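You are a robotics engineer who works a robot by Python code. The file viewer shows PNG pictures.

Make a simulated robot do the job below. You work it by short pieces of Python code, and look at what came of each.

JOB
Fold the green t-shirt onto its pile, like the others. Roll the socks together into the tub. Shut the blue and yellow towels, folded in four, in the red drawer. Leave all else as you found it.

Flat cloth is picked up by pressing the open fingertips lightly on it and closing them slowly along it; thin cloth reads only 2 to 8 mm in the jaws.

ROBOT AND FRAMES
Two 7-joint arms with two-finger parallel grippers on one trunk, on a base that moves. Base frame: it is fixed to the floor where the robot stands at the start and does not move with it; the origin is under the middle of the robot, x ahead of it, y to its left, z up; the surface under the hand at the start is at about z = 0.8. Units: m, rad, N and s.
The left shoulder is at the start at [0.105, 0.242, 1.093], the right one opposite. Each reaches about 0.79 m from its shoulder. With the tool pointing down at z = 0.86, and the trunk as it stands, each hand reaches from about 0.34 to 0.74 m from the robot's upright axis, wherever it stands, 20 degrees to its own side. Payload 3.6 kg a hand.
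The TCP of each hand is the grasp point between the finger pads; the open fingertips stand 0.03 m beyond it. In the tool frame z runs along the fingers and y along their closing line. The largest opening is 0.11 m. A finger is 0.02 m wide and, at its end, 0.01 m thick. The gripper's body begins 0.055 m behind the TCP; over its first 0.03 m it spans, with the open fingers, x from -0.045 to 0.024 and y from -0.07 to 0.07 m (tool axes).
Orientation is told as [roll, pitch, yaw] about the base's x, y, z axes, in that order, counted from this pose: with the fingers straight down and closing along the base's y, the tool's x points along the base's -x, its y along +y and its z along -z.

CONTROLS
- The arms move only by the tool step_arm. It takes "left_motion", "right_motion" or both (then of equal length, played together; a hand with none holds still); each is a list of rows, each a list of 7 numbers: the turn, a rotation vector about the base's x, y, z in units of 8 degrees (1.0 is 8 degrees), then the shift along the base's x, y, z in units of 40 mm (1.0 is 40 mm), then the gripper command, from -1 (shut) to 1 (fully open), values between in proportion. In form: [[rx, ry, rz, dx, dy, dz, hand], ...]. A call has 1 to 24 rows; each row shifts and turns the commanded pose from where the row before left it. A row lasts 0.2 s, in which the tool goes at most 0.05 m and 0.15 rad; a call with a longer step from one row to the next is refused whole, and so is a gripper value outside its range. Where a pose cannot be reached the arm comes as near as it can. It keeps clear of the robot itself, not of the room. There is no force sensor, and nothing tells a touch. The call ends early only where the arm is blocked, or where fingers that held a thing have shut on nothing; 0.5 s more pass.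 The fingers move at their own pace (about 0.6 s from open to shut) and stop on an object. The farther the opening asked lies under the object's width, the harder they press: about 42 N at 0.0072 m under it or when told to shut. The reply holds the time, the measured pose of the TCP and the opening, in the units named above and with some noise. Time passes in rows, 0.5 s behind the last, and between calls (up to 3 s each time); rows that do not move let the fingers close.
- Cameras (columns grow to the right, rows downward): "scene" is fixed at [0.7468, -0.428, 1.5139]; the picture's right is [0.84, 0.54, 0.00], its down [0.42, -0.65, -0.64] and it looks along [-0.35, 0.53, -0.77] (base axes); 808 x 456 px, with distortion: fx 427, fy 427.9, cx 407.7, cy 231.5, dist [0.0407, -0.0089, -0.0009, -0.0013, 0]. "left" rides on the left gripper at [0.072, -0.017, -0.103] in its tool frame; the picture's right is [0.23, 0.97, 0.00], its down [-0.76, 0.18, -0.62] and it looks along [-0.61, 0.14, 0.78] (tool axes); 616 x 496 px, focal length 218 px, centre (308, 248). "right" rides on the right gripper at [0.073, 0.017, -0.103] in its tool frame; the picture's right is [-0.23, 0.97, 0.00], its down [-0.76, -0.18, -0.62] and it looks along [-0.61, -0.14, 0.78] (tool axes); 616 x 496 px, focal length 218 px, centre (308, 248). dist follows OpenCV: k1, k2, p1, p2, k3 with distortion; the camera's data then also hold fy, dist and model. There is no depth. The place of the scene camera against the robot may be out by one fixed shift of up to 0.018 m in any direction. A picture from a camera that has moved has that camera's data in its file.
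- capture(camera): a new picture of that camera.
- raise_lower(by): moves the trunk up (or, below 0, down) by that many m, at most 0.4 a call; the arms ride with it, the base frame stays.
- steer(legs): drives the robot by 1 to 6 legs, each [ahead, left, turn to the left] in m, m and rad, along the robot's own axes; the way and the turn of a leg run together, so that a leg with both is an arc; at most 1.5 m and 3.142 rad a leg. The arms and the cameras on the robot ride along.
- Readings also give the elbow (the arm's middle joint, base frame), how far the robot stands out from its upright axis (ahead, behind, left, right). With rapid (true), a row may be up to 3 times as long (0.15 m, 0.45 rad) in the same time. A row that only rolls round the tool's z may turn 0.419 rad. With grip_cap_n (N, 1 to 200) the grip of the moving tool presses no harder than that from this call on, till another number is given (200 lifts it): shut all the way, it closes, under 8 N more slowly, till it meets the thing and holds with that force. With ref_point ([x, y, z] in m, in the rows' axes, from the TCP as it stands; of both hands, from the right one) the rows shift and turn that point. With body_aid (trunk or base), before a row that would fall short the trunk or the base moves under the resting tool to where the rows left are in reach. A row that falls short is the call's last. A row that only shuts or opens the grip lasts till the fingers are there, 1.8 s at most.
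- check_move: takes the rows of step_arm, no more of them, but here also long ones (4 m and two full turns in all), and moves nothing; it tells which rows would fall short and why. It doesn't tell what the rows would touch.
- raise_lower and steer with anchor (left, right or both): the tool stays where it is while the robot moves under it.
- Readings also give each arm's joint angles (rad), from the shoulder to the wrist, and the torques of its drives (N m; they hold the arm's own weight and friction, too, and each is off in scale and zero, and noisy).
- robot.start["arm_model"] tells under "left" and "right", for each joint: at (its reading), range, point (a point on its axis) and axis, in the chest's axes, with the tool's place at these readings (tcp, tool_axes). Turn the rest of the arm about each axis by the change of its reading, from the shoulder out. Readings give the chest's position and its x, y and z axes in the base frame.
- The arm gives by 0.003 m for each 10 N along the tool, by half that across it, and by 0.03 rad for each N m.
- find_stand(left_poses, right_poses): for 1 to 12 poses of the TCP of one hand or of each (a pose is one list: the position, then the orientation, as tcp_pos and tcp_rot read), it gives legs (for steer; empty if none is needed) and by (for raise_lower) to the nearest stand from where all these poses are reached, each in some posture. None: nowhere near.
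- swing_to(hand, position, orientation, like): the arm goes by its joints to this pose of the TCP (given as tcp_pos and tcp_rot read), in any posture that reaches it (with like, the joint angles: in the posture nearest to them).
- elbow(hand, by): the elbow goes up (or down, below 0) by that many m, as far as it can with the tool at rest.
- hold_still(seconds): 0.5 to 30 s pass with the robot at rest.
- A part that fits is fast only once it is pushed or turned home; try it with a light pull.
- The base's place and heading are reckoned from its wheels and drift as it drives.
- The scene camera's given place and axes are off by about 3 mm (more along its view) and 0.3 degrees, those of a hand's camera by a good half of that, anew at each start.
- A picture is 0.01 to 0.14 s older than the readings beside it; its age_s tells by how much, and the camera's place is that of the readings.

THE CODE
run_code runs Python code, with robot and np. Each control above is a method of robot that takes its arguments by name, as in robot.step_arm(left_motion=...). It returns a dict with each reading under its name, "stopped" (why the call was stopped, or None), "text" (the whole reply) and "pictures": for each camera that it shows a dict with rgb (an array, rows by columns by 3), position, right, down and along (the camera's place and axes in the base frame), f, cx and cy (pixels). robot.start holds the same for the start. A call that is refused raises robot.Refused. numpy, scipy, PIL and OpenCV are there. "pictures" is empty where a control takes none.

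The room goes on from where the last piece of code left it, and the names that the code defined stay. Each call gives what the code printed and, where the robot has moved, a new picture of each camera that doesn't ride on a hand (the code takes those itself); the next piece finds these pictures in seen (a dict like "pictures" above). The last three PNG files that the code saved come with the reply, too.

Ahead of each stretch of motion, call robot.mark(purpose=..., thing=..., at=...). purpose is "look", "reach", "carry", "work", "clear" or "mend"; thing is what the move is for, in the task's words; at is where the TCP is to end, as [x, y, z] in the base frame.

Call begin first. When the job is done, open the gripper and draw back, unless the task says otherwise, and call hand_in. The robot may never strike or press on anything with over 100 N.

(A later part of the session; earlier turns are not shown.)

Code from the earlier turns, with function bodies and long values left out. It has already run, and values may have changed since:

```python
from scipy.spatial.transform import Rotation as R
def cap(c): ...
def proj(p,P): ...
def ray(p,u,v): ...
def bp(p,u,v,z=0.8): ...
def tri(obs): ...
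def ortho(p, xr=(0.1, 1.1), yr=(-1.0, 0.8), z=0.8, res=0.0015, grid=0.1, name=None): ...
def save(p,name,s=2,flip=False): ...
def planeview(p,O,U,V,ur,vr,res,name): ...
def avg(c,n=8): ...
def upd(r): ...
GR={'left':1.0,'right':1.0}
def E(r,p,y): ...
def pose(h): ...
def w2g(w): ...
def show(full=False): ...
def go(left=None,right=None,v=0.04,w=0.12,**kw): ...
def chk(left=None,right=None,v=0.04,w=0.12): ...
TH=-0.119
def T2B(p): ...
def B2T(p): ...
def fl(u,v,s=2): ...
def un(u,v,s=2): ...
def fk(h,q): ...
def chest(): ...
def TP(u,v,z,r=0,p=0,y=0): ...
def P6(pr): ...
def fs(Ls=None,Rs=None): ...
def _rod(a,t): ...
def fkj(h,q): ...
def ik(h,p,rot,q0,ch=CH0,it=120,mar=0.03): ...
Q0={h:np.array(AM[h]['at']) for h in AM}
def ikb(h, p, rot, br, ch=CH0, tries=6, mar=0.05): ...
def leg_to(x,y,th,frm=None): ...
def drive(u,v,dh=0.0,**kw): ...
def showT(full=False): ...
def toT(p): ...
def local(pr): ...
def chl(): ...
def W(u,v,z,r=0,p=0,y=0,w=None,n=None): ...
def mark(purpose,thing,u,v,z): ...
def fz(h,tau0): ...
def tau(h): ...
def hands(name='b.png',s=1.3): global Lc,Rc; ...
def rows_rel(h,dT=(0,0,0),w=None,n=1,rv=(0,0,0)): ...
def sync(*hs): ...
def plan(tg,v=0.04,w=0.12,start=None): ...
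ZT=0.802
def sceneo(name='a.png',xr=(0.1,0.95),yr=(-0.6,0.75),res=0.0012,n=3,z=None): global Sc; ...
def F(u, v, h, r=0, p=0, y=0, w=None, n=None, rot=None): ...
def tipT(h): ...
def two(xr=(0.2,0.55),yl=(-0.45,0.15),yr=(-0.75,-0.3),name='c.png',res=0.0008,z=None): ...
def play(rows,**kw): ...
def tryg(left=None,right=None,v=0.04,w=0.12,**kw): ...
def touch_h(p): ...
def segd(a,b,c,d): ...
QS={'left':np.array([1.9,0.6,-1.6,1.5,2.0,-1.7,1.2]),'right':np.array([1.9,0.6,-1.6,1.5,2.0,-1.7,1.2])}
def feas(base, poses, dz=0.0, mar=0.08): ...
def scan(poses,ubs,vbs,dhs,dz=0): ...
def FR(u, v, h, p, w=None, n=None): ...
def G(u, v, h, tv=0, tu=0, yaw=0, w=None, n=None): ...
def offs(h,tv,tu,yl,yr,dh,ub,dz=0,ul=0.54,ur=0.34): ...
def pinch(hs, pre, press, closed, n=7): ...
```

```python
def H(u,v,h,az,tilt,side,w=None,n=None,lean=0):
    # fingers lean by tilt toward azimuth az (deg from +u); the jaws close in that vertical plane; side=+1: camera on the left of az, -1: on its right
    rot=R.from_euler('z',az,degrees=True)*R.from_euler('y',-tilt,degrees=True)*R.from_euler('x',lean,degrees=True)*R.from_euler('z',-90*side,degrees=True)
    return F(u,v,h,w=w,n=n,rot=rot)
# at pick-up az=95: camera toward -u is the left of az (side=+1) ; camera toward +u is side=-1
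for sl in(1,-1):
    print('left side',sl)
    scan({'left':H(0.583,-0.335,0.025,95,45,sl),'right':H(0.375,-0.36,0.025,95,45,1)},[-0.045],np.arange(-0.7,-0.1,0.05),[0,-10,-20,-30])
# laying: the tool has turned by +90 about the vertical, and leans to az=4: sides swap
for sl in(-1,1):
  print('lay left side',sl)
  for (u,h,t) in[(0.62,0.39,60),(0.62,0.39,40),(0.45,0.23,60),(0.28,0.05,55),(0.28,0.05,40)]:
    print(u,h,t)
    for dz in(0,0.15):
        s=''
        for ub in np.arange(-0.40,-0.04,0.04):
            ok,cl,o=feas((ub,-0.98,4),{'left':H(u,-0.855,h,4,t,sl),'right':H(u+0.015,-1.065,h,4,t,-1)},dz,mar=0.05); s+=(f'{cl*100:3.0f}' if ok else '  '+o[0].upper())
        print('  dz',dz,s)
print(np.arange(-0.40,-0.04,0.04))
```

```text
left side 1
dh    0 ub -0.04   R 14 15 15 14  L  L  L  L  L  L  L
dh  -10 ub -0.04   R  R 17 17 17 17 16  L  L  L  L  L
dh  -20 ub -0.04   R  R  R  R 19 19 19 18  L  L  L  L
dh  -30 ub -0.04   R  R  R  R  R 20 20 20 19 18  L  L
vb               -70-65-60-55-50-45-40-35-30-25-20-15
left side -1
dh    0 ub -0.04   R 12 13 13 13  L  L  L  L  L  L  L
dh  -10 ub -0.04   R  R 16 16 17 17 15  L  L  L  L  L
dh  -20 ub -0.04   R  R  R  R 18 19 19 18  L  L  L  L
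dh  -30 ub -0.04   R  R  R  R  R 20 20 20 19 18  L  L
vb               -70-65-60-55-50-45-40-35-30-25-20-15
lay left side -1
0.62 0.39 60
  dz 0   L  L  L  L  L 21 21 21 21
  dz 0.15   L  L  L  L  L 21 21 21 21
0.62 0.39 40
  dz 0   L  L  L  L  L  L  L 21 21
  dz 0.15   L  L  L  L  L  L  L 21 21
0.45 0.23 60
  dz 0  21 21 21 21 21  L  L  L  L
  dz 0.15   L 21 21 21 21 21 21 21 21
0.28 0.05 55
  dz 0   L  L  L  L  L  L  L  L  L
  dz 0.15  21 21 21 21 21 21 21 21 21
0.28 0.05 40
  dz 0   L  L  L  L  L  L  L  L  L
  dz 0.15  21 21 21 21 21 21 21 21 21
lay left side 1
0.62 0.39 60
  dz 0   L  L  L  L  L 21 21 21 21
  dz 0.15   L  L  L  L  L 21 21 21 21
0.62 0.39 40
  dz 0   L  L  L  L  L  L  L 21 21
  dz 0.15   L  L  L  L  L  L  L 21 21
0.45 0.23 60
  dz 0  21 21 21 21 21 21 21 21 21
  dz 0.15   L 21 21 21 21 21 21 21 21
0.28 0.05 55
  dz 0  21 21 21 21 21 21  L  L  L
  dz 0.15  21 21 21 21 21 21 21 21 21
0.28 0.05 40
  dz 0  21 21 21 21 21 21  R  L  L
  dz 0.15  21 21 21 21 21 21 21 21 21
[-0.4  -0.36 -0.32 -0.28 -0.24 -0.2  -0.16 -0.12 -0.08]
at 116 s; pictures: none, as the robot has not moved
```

```python
mark('reach','green t-shirt',0.48,-0.43,0.86)
drive(-0.05,-0.44,-14); sync(); showT()
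mid=G(0.58,-0.50,0.13,20,0,-90)
wl=[mid,H(0.58,-0.405,0.045,95,42,-1,0.05)]
wr=[H(0.375,-0.52,0.12,95,22,1),H(0.372,-0.425,0.045,95,42,1,0.05)]
tryg(left=wl,right=wr,w=0.145); showT(True); hands()
```

```text
left T [ 0.5739 -0.5434  0.9833] [ 4.9 -4.9  0.9] w 0.0496 elb [ 0.41 -0.31  1.15]
right T [ 0.37   -0.5687  0.9844] [ 5.  -5.2  1. ] w 0.0499 elb [ 0.27 -0.85  1.1 ]
t 118.8 baseT [-0.0506 -0.4476] -13.92 chestT [ 0.031  -0.4689  1.0969] stopped None
left T [ 0.5808 -0.4244  0.8708] [ -42.1   -0.1 -175. ] w 0.0496 elb [ 0.4  -0.34  1.07]
   q [1.768, 0.0, -1.869, 0.716, 2.449, -2.601, -1.087] tau [16.28, 0.49, 4.46, -0.95, -0.45, -0.53, -0.13]
right T [ 0.3738 -0.4449  0.8718] [41.8 -0.2  4.7] w 0.0499 elb [ 0.23 -0.79  0.91]
   q [1.124, 0.157, -1.044, 1.782, 1.817, -1.667, 1.52] tau [12.79, -2.47, 5.68, 3.75, 0.43, 0.69, 0.01]
t 123.8 baseT [-0.0506 -0.4475] -13.92 chestT [ 0.0306 -0.4687  1.098 ] stopped None
at 124 s; pictures: scene, b.png
```

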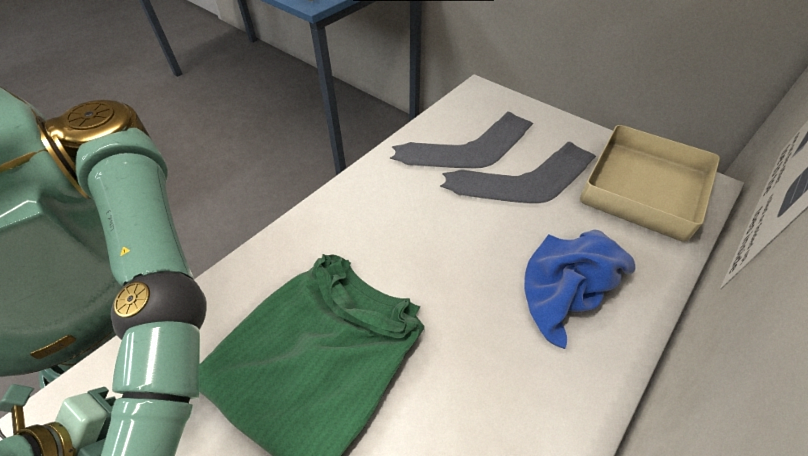

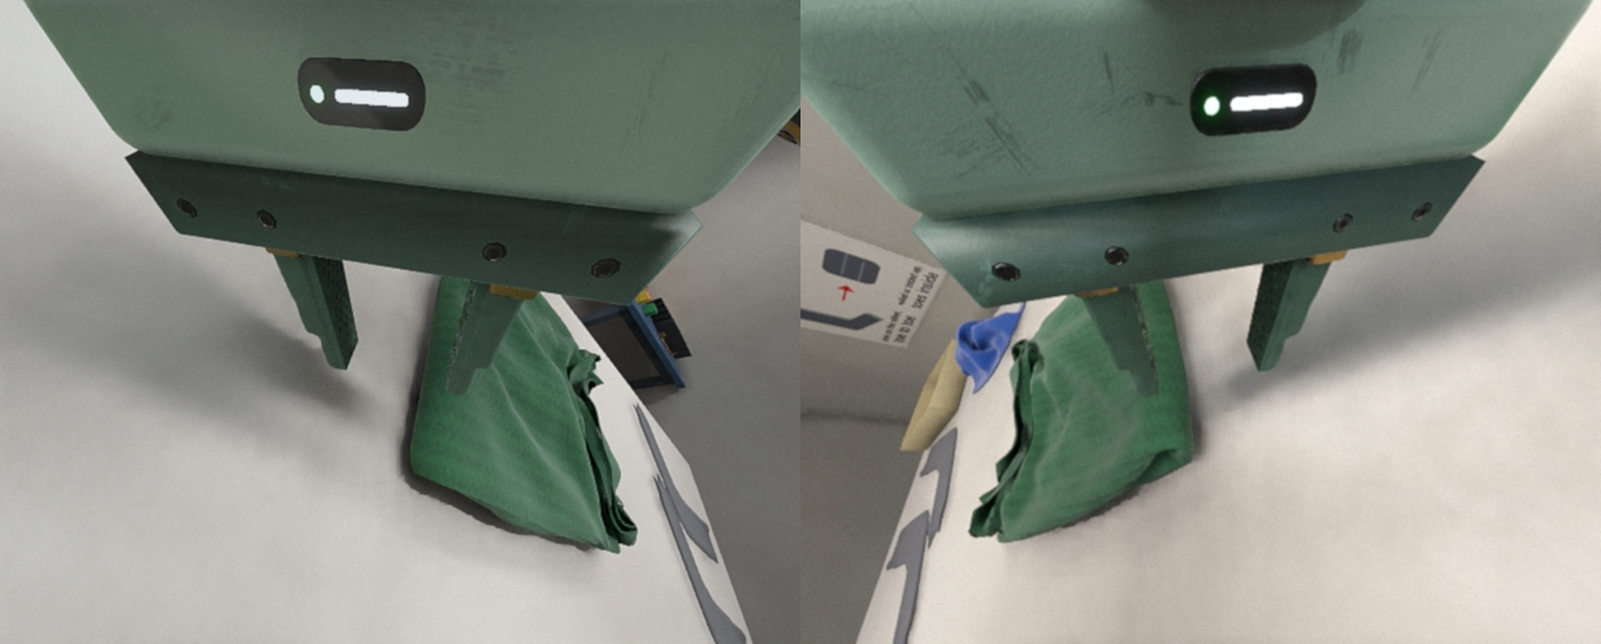

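```python
r=upd(robot.elbow(hand='right',by=0.1)); sync(); showT(True)
hands(); two(xr=(0.25,0.7),yl=(-0.5,-0.2),yr=(-0.5,-0.2),z=ZT+0.015,res=0.0006)
```

```text
left T [ 0.5816 -0.4249  0.8705] [ -42.     0.  -174.9] w 0.0496 elb [ 0.4  -0.34  1.07]
   q [1.773, 0.0, -1.869, 0.717, 2.452, -2.602, -1.082] tau [16.58, 1.3, 3.85, -0.9, -0.33, -0.49, -0.1]
right T [ 0.374  -0.4455  0.8718] [42.2  0.   4.8] w 0.0499 elb [ 0.26 -0.83  1.  ]
   q [1.501, 0.279, -1.471, 1.784, 1.927, -1.147, 1.372] tau [13.84, -0.66, 8.2, 1.83, 0.56, 0.55, -0.04]
t 124.9 baseT [-0.0506 -0.4475] -13.92 chestT [ 0.031  -0.469   1.0968] stopped None
at 125 s; pictures: scene, b.png, c.png
```

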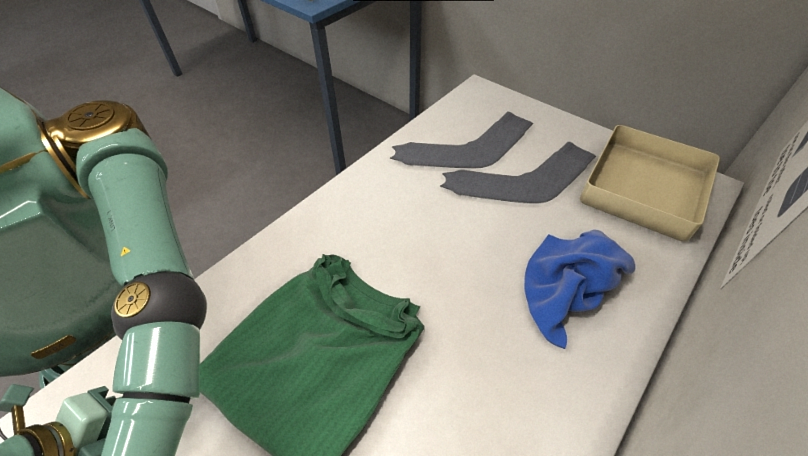

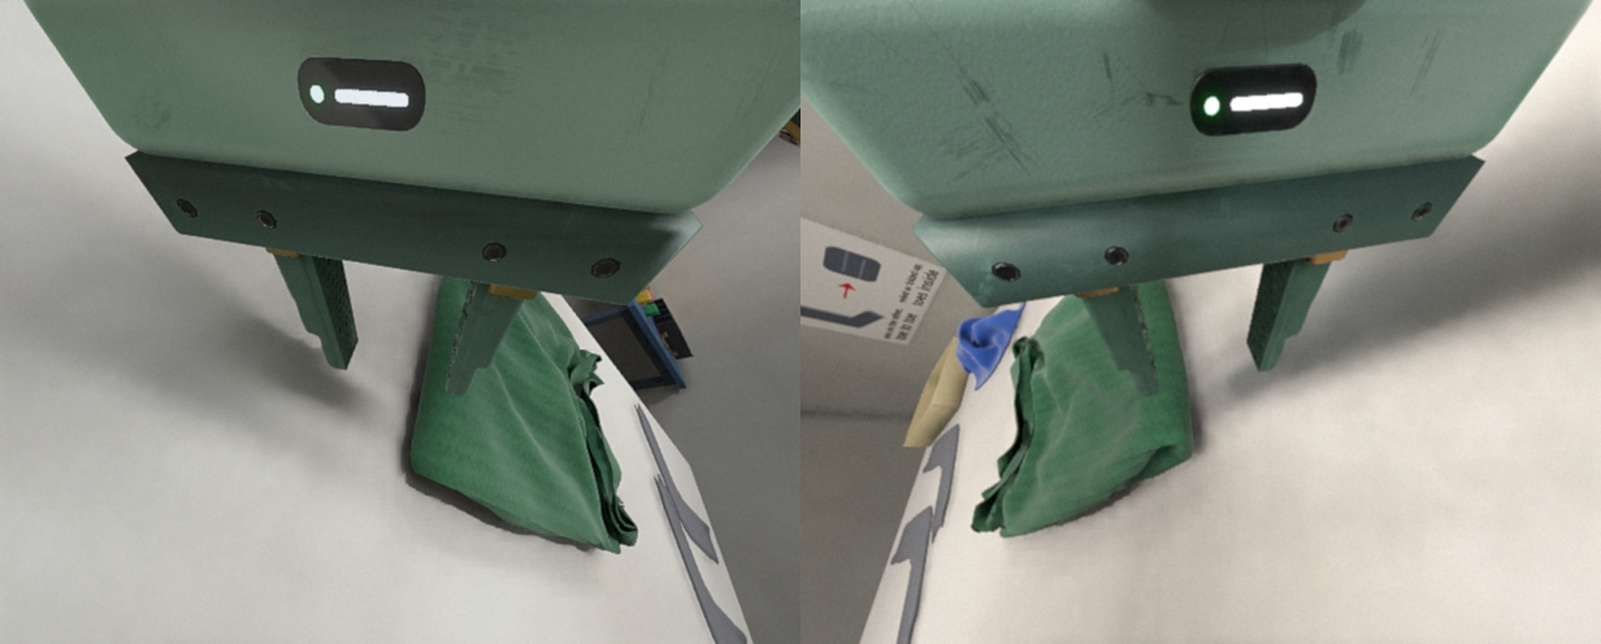

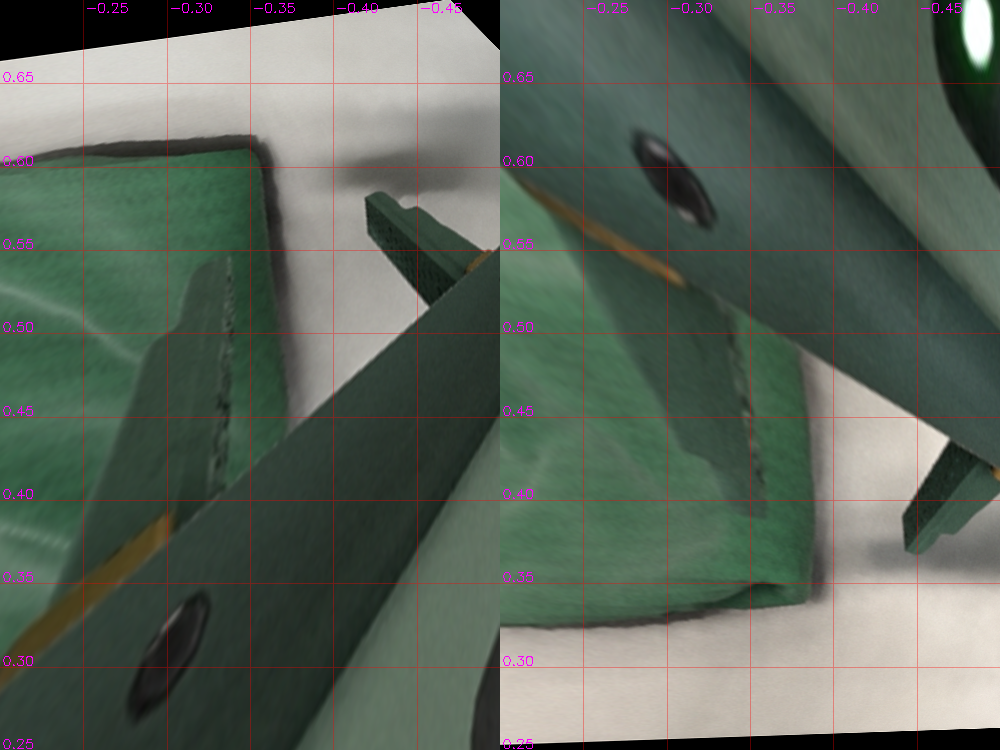

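```python
mark('reach','green t-shirt',0.48,-0.355,0.85)
t0={h:tau(h) for h in GR}
tryg(left=[H(0.578,-0.37,0.027,96,48,-1,0.05,3)],right=[H(0.37,-0.40,0.026,96,48,1,0.05,3)])
print({h:(fz(h,t0[h]).round(1),tipT(h).round(4)) for h in GR}); t0={h:tau(h) for h in GR}
tryg(left=[H(0.573,-0.318,0.026,96,48,-1,0.05,6)],right=[H(0.366,-0.348,0.025,96,48,1,0.05,6)])
print({h:(fz(h,t0[h]).round(1),tipT(h).round(4)) for h in GR}); showT(); hands(); sceneo(yr=(-0.6,0.3));
```

```text
{'left': (array([-3.6,  2.3,  1.1]), array([ 0.5781, -0.3691,  0.0265])), 'right': (array([ 1.9, -0.1, -0.8]), array([ 0.3698, -0.3995,  0.0254]))}
{'left': (array([-0.8,  0.8,  2.2]), array([ 0.5724, -0.3176,  0.026 ])), 'right': (array([-1.7, -6.1,  2.7]), array([ 0.3663, -0.3475,  0.0239]))}
left T [ 0.5749 -0.3397  0.8502] [ -47.7   -0.3 -173.8] w 0.0496 elb [ 0.42 -0.27  1.08]
right T [ 0.3687 -0.3695  0.8481] [47.8  0.2  6. ] w 0.0499 elb [ 0.27 -0.78  0.97]
t 128.4 baseT [-0.0506 -0.4475] -13.92 chestT [ 0.0308 -0.4689  1.0969] stopped None
at 129 s; pictures: scene, b.png, a.png
```

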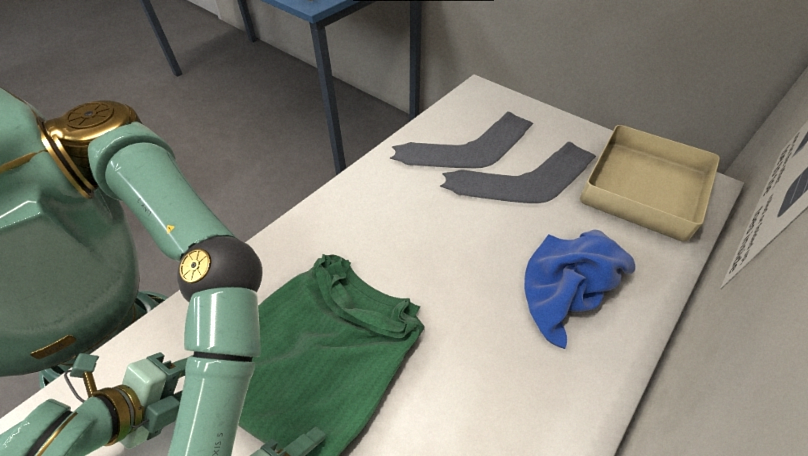

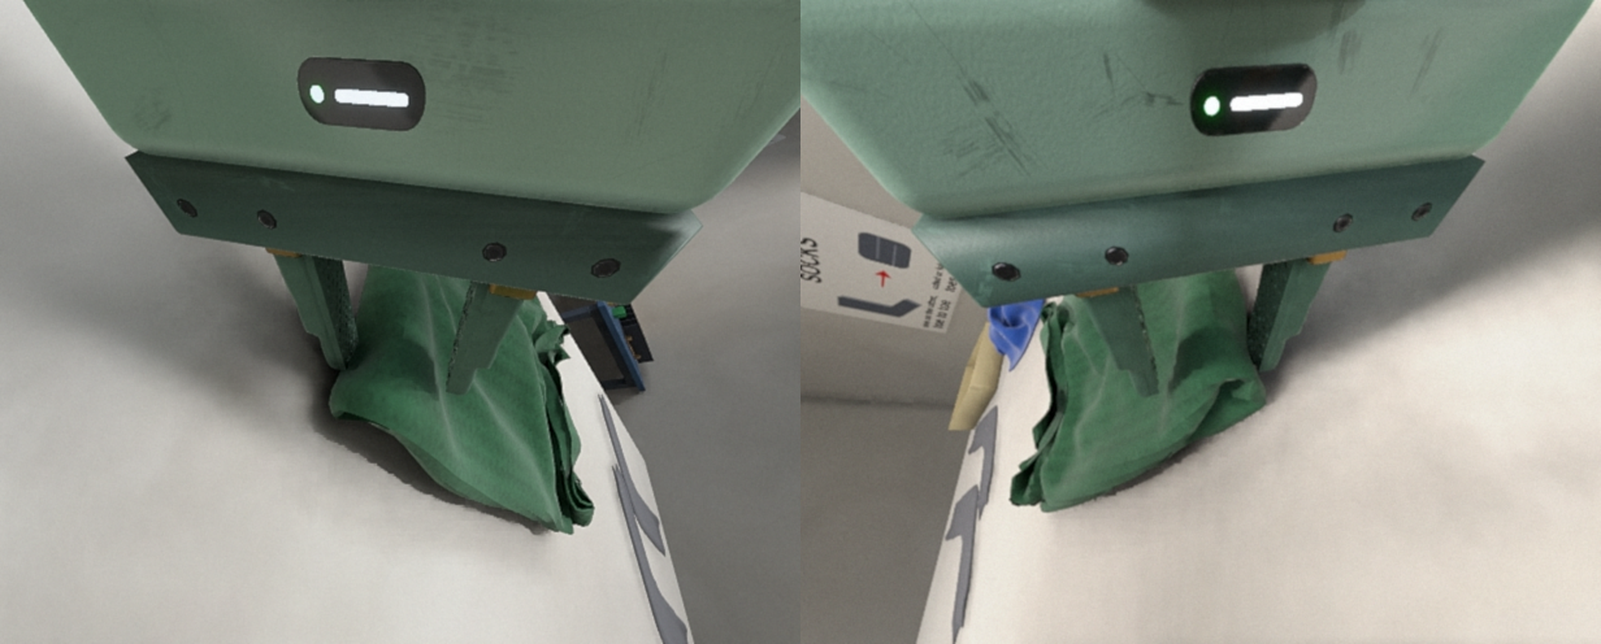

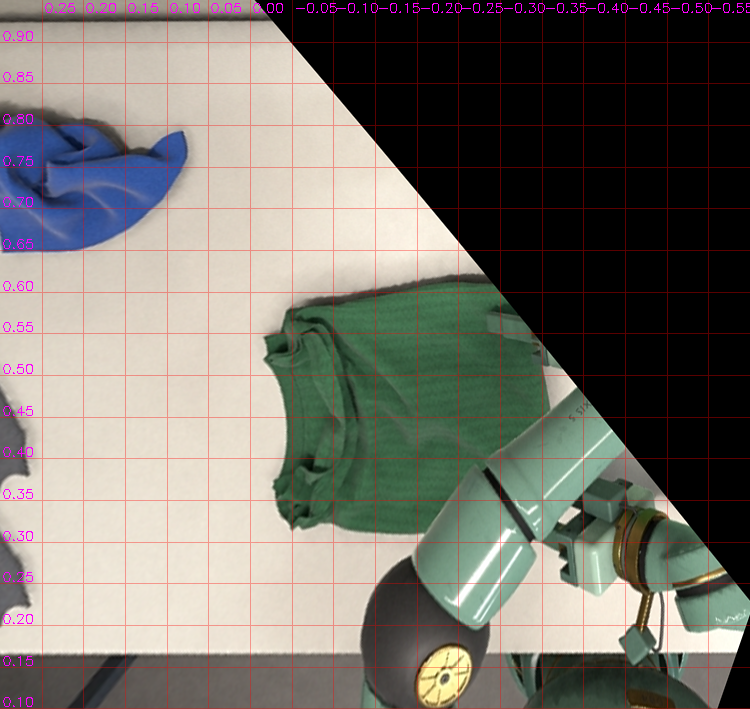

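```python
def HL(u,v,h,az,tilt,side,w,n=None,wc=None):
    # by the outer tip edge of the lower finger; wc: the opening that the jaws really have
    a=np.radians(az); t=np.radians(tilt); d=(w if wc is None else wc)/2+0.01
    return H(u+d*np.cos(t)*np.cos(a),v+d*np.cos(t)*np.sin(a),h+d*np.sin(t),az,tilt,side,w,n)
mark('work','green t-shirt',0.47,-0.33,0.84)
t0={h:tau(h) for h in GR}
wl=[HL(0.5755,-0.343,0.0,96,30,-1,0.046),HL(0.5755,-0.343,-0.001,96,14,-1,0.042)]
wr=[HL(0.3685,-0.373,-0.002,96,30,1,0.046),HL(0.3685,-0.373,-0.003,96,14,1,0.042)]
ok=tryg(left=wl,right=wr)
print({h:(fz(h,t0[h]).round(1),tipT(h).round(4)) for h in GR}); hands('a.png')
if ok:
    tryg(left=[HL(0.573,-0.319,-0.001,96,20,-1,0.0,8,0.008),(None,None,None,2)],right=[HL(0.366,-0.349,-0.003,96,20,1,0.0,8,0.008),(None,None,None,2)])
    print({h:(fz(h,t0[h]).round(1),tipT(h).round(4)) for h in GR}); showT(); hands()
```

```text
{'left': (array([ 5.6, -0.3, -0.1]), array([ 0.572 , -0.3125,  0.0072])), 'right': (array([-4.9,  1.8,  3.5]), array([ 0.3655, -0.3421,  0.0048]))}
{'left': (array([ 7.9, -0.9,  6.4]), array([ 0.5714, -0.3071,  0.0073])), 'right': (array([-2.1, -0.2,  7.3]), array([ 0.3644, -0.3359,  0.0036]))}
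left T [ 0.5723 -0.3173  0.8395] [ -19.9    0.2 -174. ] w 0.0084 elb [ 0.41 -0.15  1.06]
right T [ 0.3654 -0.3462  0.8358] [20.1 -0.2  6.1] w 0.0093 elb [ 0.3  -0.69  1.04]
t 132.3 baseT [-0.0506 -0.4475] -13.92 chestT [ 0.0302 -0.4691  1.097 ] stopped None
at 132 s; pictures: scene, a.png, b.png
```

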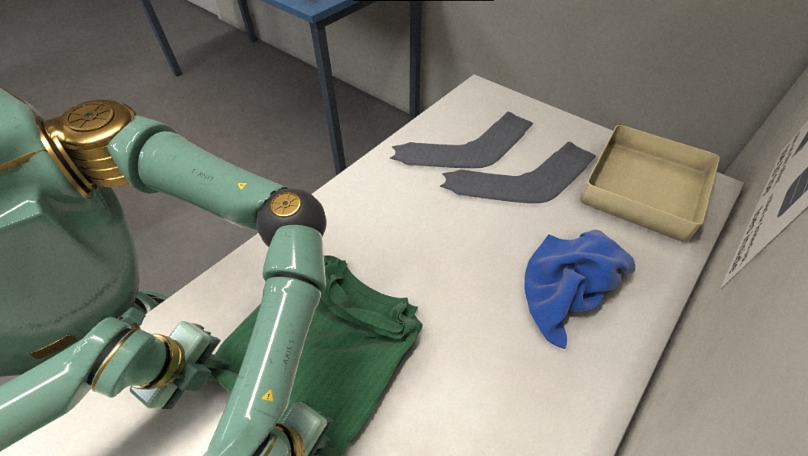

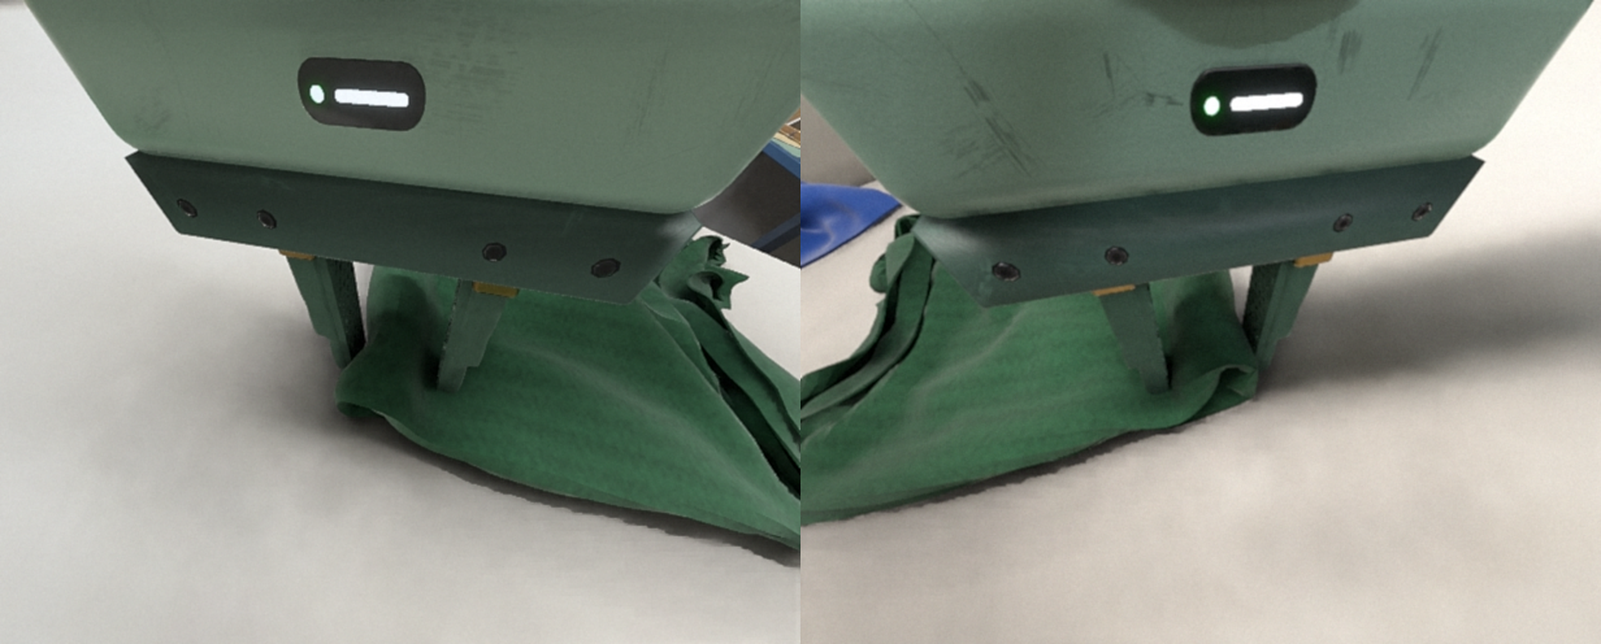

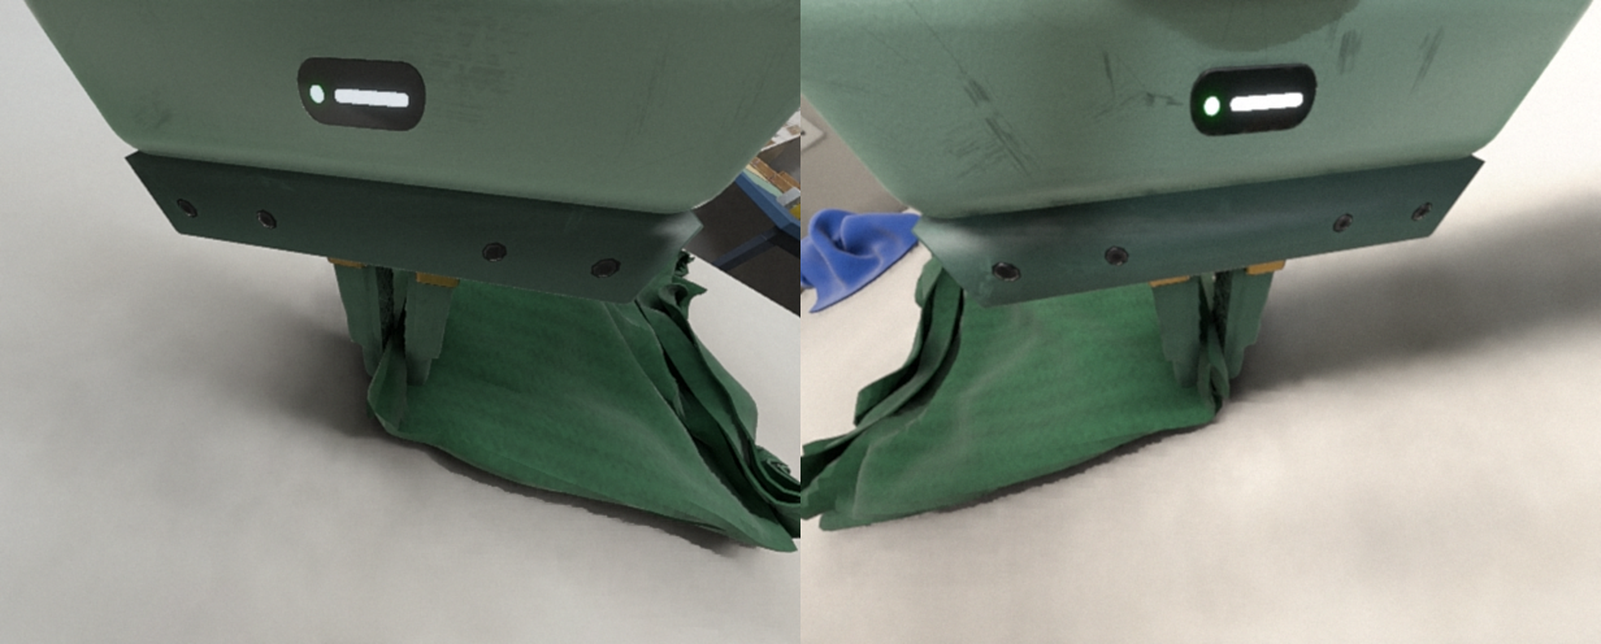

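```python
mark('carry','green t-shirt',0.47,-0.32,1.26)
ok=tryg(left=[H(0.571,-0.305,0.06,96,12,-1),H(0.565,-0.295,0.22,96,0,-1,lean=-8)],right=[H(0.364,-0.333,0.06,96,12,1),H(0.358,-0.322,0.22,96,0,1,lean=-8)],v=0.025)
showT(True); hands('a.png')
```

```text
NOT DONE 10 right hand would fall short: row 9, 10 (row 9: joint 2 at its end (1 is at the shoulder); short by 0.023 m and 0.035 rad; no clear posture reaches the last pose from here; it does with the base 0.071 m ahead and 0.071 to the left; it does with the tool turned by [0.192, 0.175, 0.017] rad about the base axes; with body_aid the robot looks for a place from which the rows are in reach)
left T [ 0.5723 -0.3173  0.8395] [ -19.9    0.2 -174. ] w 0.0084 elb [ 0.41 -0.15  1.06]
   q [1.717, 0.613, -1.658, 1.391, 2.114, -2.149, -1.262] tau [10.0, 1.44, 4.48, 0.81, 0.24, 0.27, -0.16]
right T [ 0.3654 -0.3462  0.8358] [20.1 -0.2  6.1] w 0.0093 elb [ 0.3  -0.69  1.04]
   q [1.665, -0.206, -1.677, 1.443, 1.908, -1.344, 1.669] tau [11.33, -1.87, 5.29, 1.11, 0.48, 0.1, -0.02]
t 132.3 baseT [-0.0506 -0.4475] -13.92 chestT [ 0.0302 -0.4691  1.097 ] stopped None
at 132 s; pictures: scene, a.png
```

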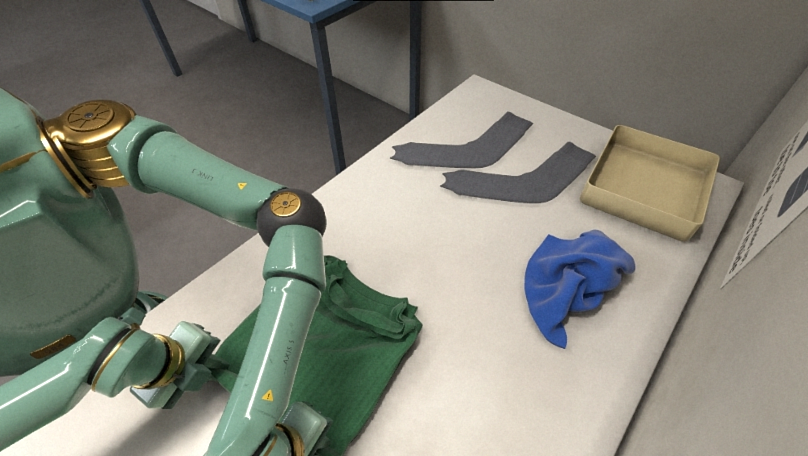

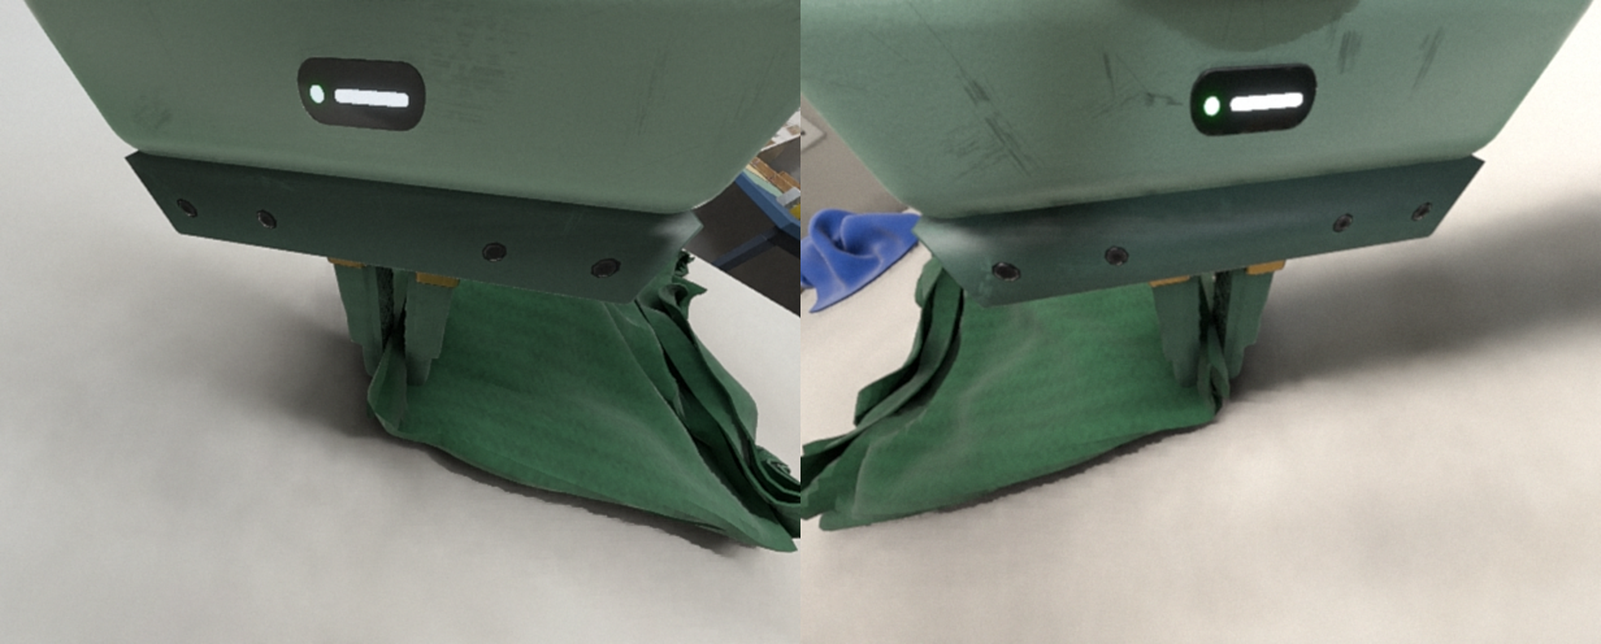

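```python
def bar(u,v,h,az,tilt,lean=0,d=0.1045,w=None,n=None):
    a=np.radians(az); e=np.array([np.sin(a),-np.cos(a)])*d
    return H(u+e[0],v+e[1],h,az,tilt,-1,w,n,lean),H(u-e[0],v-e[1],h,az,tilt,1,w,n,lean)
def gobar(lst,**kw):
    return tryg(left=[b[0] for b in lst],right=[b[1] for b in lst],**kw)
ok=gobar([bar(0.468,-0.33,0.06,98,12),bar(0.465,-0.40,0.22,108,0,-8)],v=0.025)
showT(True); hands('a.png')
if ok:
    r=upd(robot.raise_lower(by=0.2)); print(r['text']); sync(); showT(True); hands('b.png')
```

```text
left T [ 0.56   -0.3689  1.0524] [  -0.1    8.  -162.1] w 0.0077 elb [ 0.39 -0.13  1.18]
   q [2.129, 0.663, -1.564, 1.532, 2.45, -2.197, -0.944] tau [13.38, 0.54, 7.39, -0.57, -0.42, -0.02, -0.1]
right T [ 0.3617 -0.4322  1.0524] [ 0.1 -7.7 18.1] w 0.0087 elb [ 0.27 -0.72  1.23]
   q [2.255, -0.079, -1.511, 1.593, 2.471, -1.843, 1.714] tau [13.01, 3.4, 6.88, -2.99, 0.2, -0.11, -0.06]
t 135.0 baseT [-0.0506 -0.4475] -13.92 chestT [ 0.0311 -0.4688  1.0968] stopped None
time: 138.8
left_tcp_pos: [0.5138, -0.4327, 1.2514]
left_tcp_rot: [0.0, 0.136, -2.948]
left_width: 0.0077
left_joint angles: [1.85, 0.503, -1.457, 1.18, 2.34, -2.253, -1.108]
left_joint torques: [15.89, 0.72, 6.6, 0.06, -0.39, 0.08, -0.13]
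left_elbow: [0.326, -0.2102, 1.3609]
right_tcp_pos: [0.3088, -0.4727, 1.2518]
right_tcp_rot: [-0.002, -0.14, 0.197]
right_width: 0.0087
right_joint angles: [2.124, -0.096, -1.665, 1.393, 2.494, -1.733, 1.438]
right_joint torques: [14.24, 3.93, 6.73, -2.89, 0.04, 0.07, -0.1]
right_elbow: [0.1261, -0.7219, 1.439]
trunk travel left (down, up): [-0.41, 0.353]
robot x, y, heading: [-0.1033, -0.4383, -0.362]
stands out: [0.64, 0.31, 0.44, 0.3]
chest position: [-0.0827, -0.4473, 1.2985]
chest axes: [[0.9335, -0.3522, -0.0671], [0.3529, 0.9356, -0.0003], [0.0629, -0.0234, 0.9977]]
left T [ 0.5615 -0.3686  1.2514] [   0.     7.8 -162.1] w 0.0077 elb [ 0.35 -0.17  1.36]
   q [1.85, 0.503, -1.457, 1.18, 2.34, -2.253, -1.108] tau [15.89, 0.72, 6.6, 0.06, -0.39, 0.08, -0.13]
right T [ 0.3627 -0.4327  1.2518] [-0.1 -8.  18.1] w 0.0087 elb [ 0.21 -0.7   1.44]
   q [2.124, -0.096, -1.665, 1.393, 2.494, -1.733, 1.438] tau [14.24, 3.93, 6.73, -2.89, 0.04, 0.07, -0.1]
t 138.8 baseT [-0.0505 -0.4475] -13.92 chestT [-0.029  -0.454   1.2985] stopped None
at 140 s; pictures: scene, a.png, b.png
```

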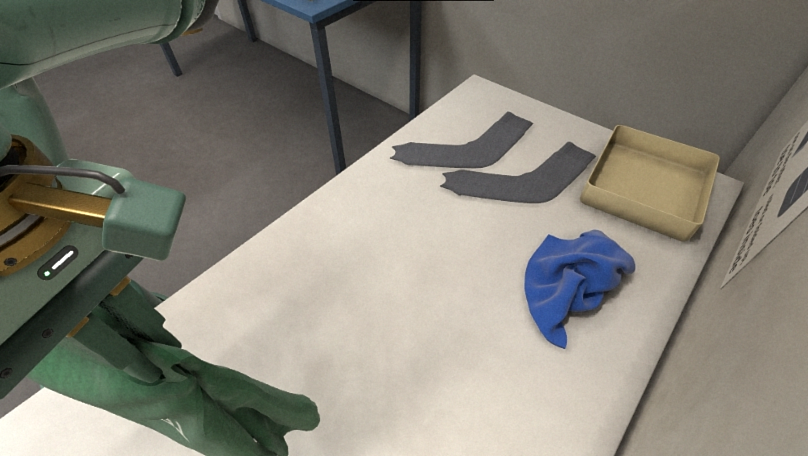

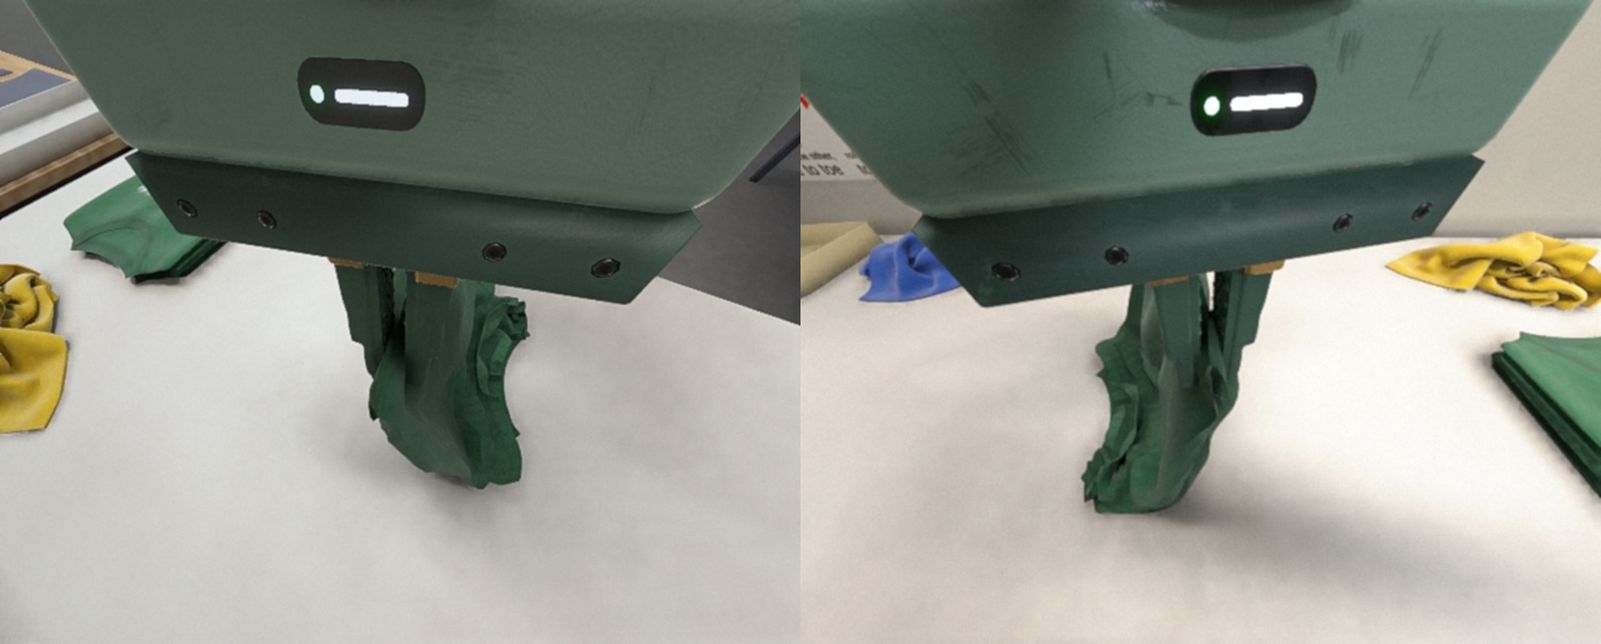

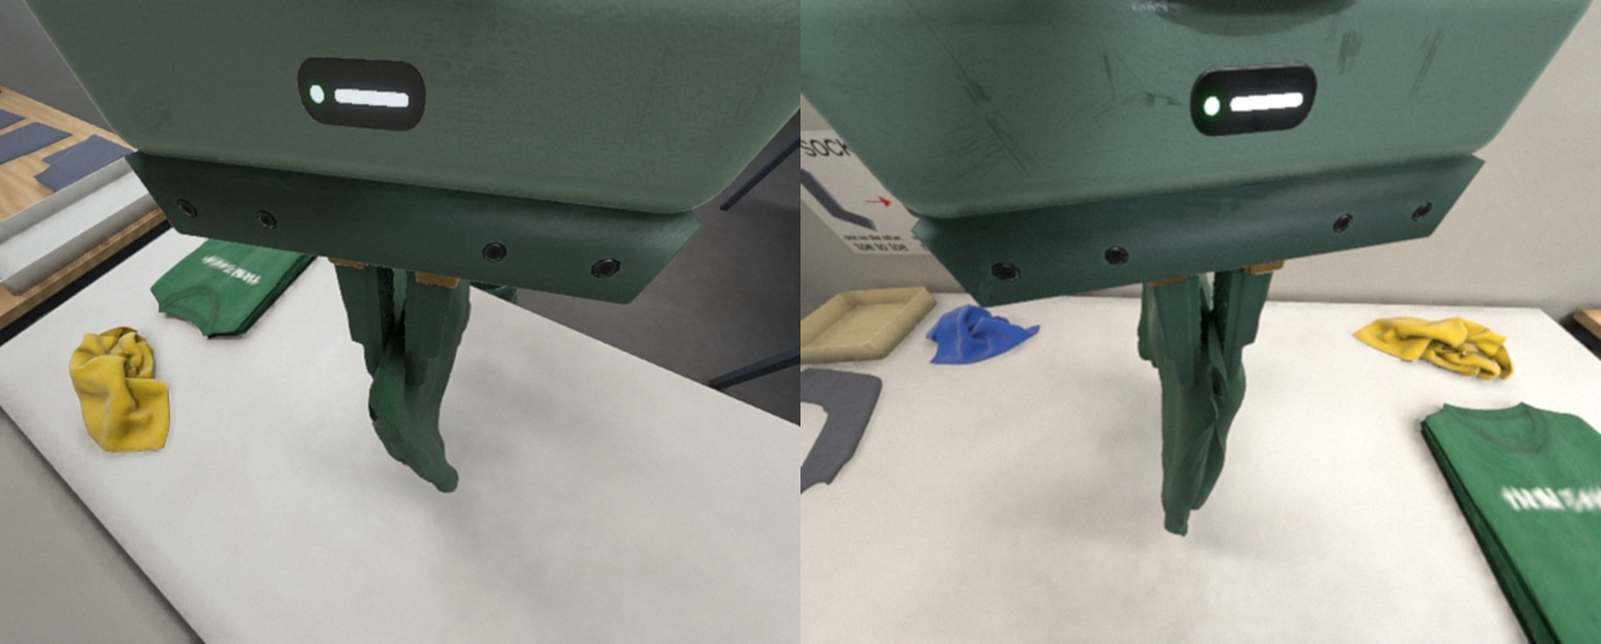

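```python
def CHM(dz): return (np.array([0.084-0.31*dz,0,1.0975+dz]),R.from_euler('y',0.2418-0.873*dz).as_matrix())
def feas(base,poses,dz=0.0,mar=0.06):
    bp_=T2B([base[0],base[1],0]); Rb=R.from_euler('z',TH+np.radians(base[2]))
    ch=CHM(dz); out={}; segs={}
    for h,wp in poses.items():
        p=Rb.inv().apply(wp[0]-bp_); r=Rb.inv()*wp[1]; sol=None
        for s in (QS[h],Q0['left'],np.array([1.5,0.4,-1.1,0.8,1.5,-1.2,0.0])):
            q,e,el=ik(h,p,r,s,ch,it=50,mar=mar)
            if e<1e-3 and q[5]<0 and el[2]>0.93: sol=q;break
        if sol is None: return False,0,h
        P,Rm,pts,J=fkj(h,sol); out[h]=sol; segs[h]=[(pts[3],pts[5]),(pts[5],P)]
    cl=min(segd(*a,*b) for a in segs['left'] for b in segs['right']) if len(segs)==2 else 1
    return True,cl,out
ubs=np.arange(-0.30,-0.04,0.03); print(ubs)
for (u,h,t) in[(0.62,0.40,30),(0.62,0.40,45),(0.62,0.40,60),(0.55,0.32,45),(0.40,0.18,50),(0.275,0.05,40),(0.275,0.05,55)]:
    b=bar(u,-0.96,h,184,-t); s=''
    for ub in ubs:
        ok,cl,o=feas((ub,-1.0,4),{'left':b[0],'right':b[1]},0.2); s+=(f'{cl*100:3.0f}' if ok else '  '+o[0].upper())
    print(u,h,t,s)
```

```text
[-0.3  -0.27 -0.24 -0.21 -0.18 -0.15 -0.12 -0.09 -0.06]
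0.62 0.4 30   L  L  L  L  L  L  L 21 21
0.62 0.4 45   L  L  L  L  L 21 21 21 21
0.62 0.4 60   L  L  L  L 21 21 21 21 21
0.55 0.32 45   L  L  L 21 21 21 21 21 21
0.4 0.18 50  21 21 21 21 21 21 21 21 21
0.275 0.05 40  21 21 21 21 21 21 21 21 21
0.275 0.05 55  21 21 21 21 21 21 21 21 21
at 140 s; pictures: none, as the robot has not moved
```

```python
mark('carry','green t-shirt',0.58,-0.95,1.23)
drive(-0.125,-0.995,4); sync(); showT()
pl,pr=tipT('left'),tipT('right'); c=(pl+pr)/2; print(c)
ok=gobar([bar(0.47,-0.90,0.42,152,-12,-4),bar(0.57,-0.95,0.41,184,-40)],v=0.025,w=0.09)
showT(True); hands()
```

```text
left T [ 0.4333 -0.7339  1.2523] [   0.2    7.9 -144.2] w 0.0077 elb [ 0.17 -0.61  1.36]
right T [ 0.2642 -0.856   1.2517] [-0.2 -7.9 35.9] w 0.0087 elb [ 0.2  -1.16  1.44]
t 143.5 baseT [-0.1256 -1.0004] 4.35 chestT [-0.1014 -0.9969  1.298 ] stopped None
[ 0.3521 -0.7926  0.4183]
left T [ 0.5434 -0.848   1.2371] [ 40.1  -0.2 -86.1] w 0.0077 elb [ 0.2  -0.67  1.35]
   q [1.806, 0.286, -1.574, 1.14, 1.576, -1.452, -0.227] tau [16.07, 1.99, 7.5, -0.08, -0.6, 0.26, -0.14]
right T [ 0.5586 -1.0557  1.2372] [-40.3  -0.   94.1] w 0.0077 elb [ 0.24 -1.28  1.33]
   q [1.747, 0.29, -1.466, 1.145, 1.517, -1.522, -0.225] tau [19.12, 0.1, 7.22, -0.34, -0.35, 0.14, -0.12]
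t 148.3 baseT [-0.1257 -1.0001] 4.35 chestT [-0.1012 -0.9971  1.2976] stopped None
at 151 s; pictures: scene, b.png
```

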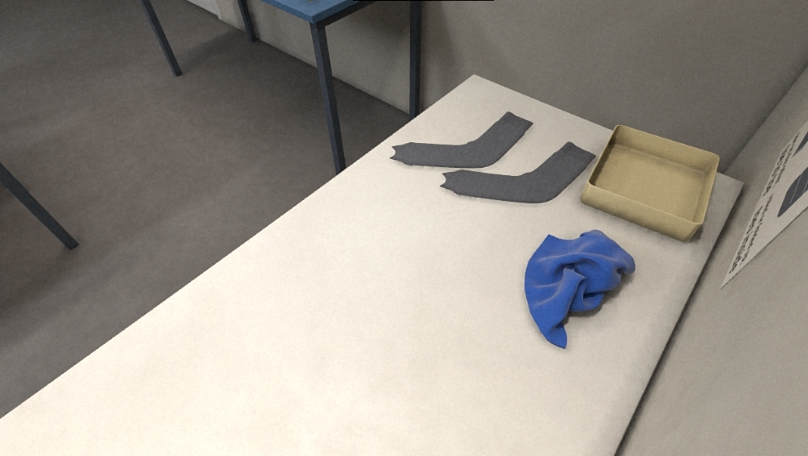

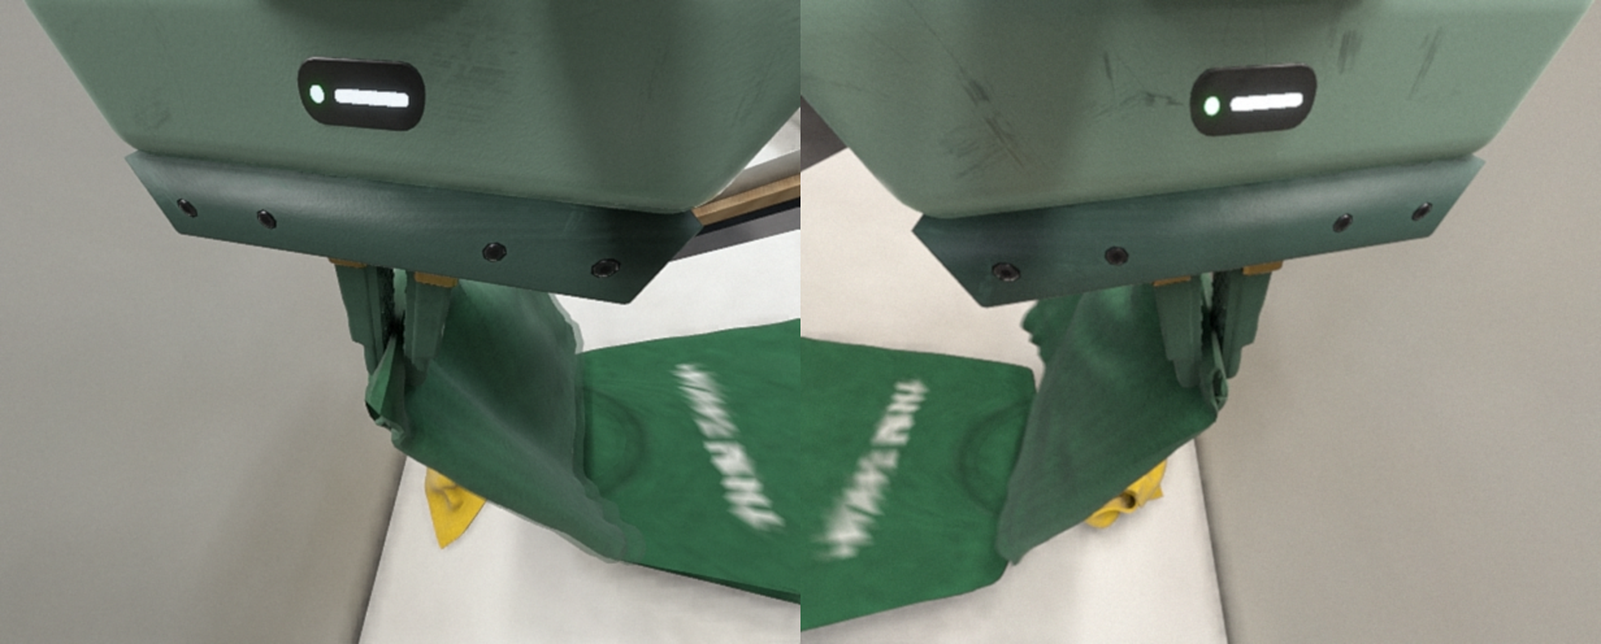

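```python
hands(); two(xr=(0.25,0.9),yl=(-1.2,-0.7),yr=(-1.2,-0.7),z=0.83,res=0.0008)
print(tri([(Lc,*fl(625,560,1.3)),(Rc,*fl(1028-800,330,1.3))]),tri([(Lc,*fl(575,335,1.3)),(Rc,*fl(1012-800,562,1.3))]))
```

```text
(array([ 0.5304, -0.8162,  0.9116]), [0.005239148120612687, 0.0052391481206124375]) (array([ 0.566 , -1.0951,  0.8964]), [0.013836708401692212, 0.013836708401692368])
at 151 s; pictures: b.png, c.png
```

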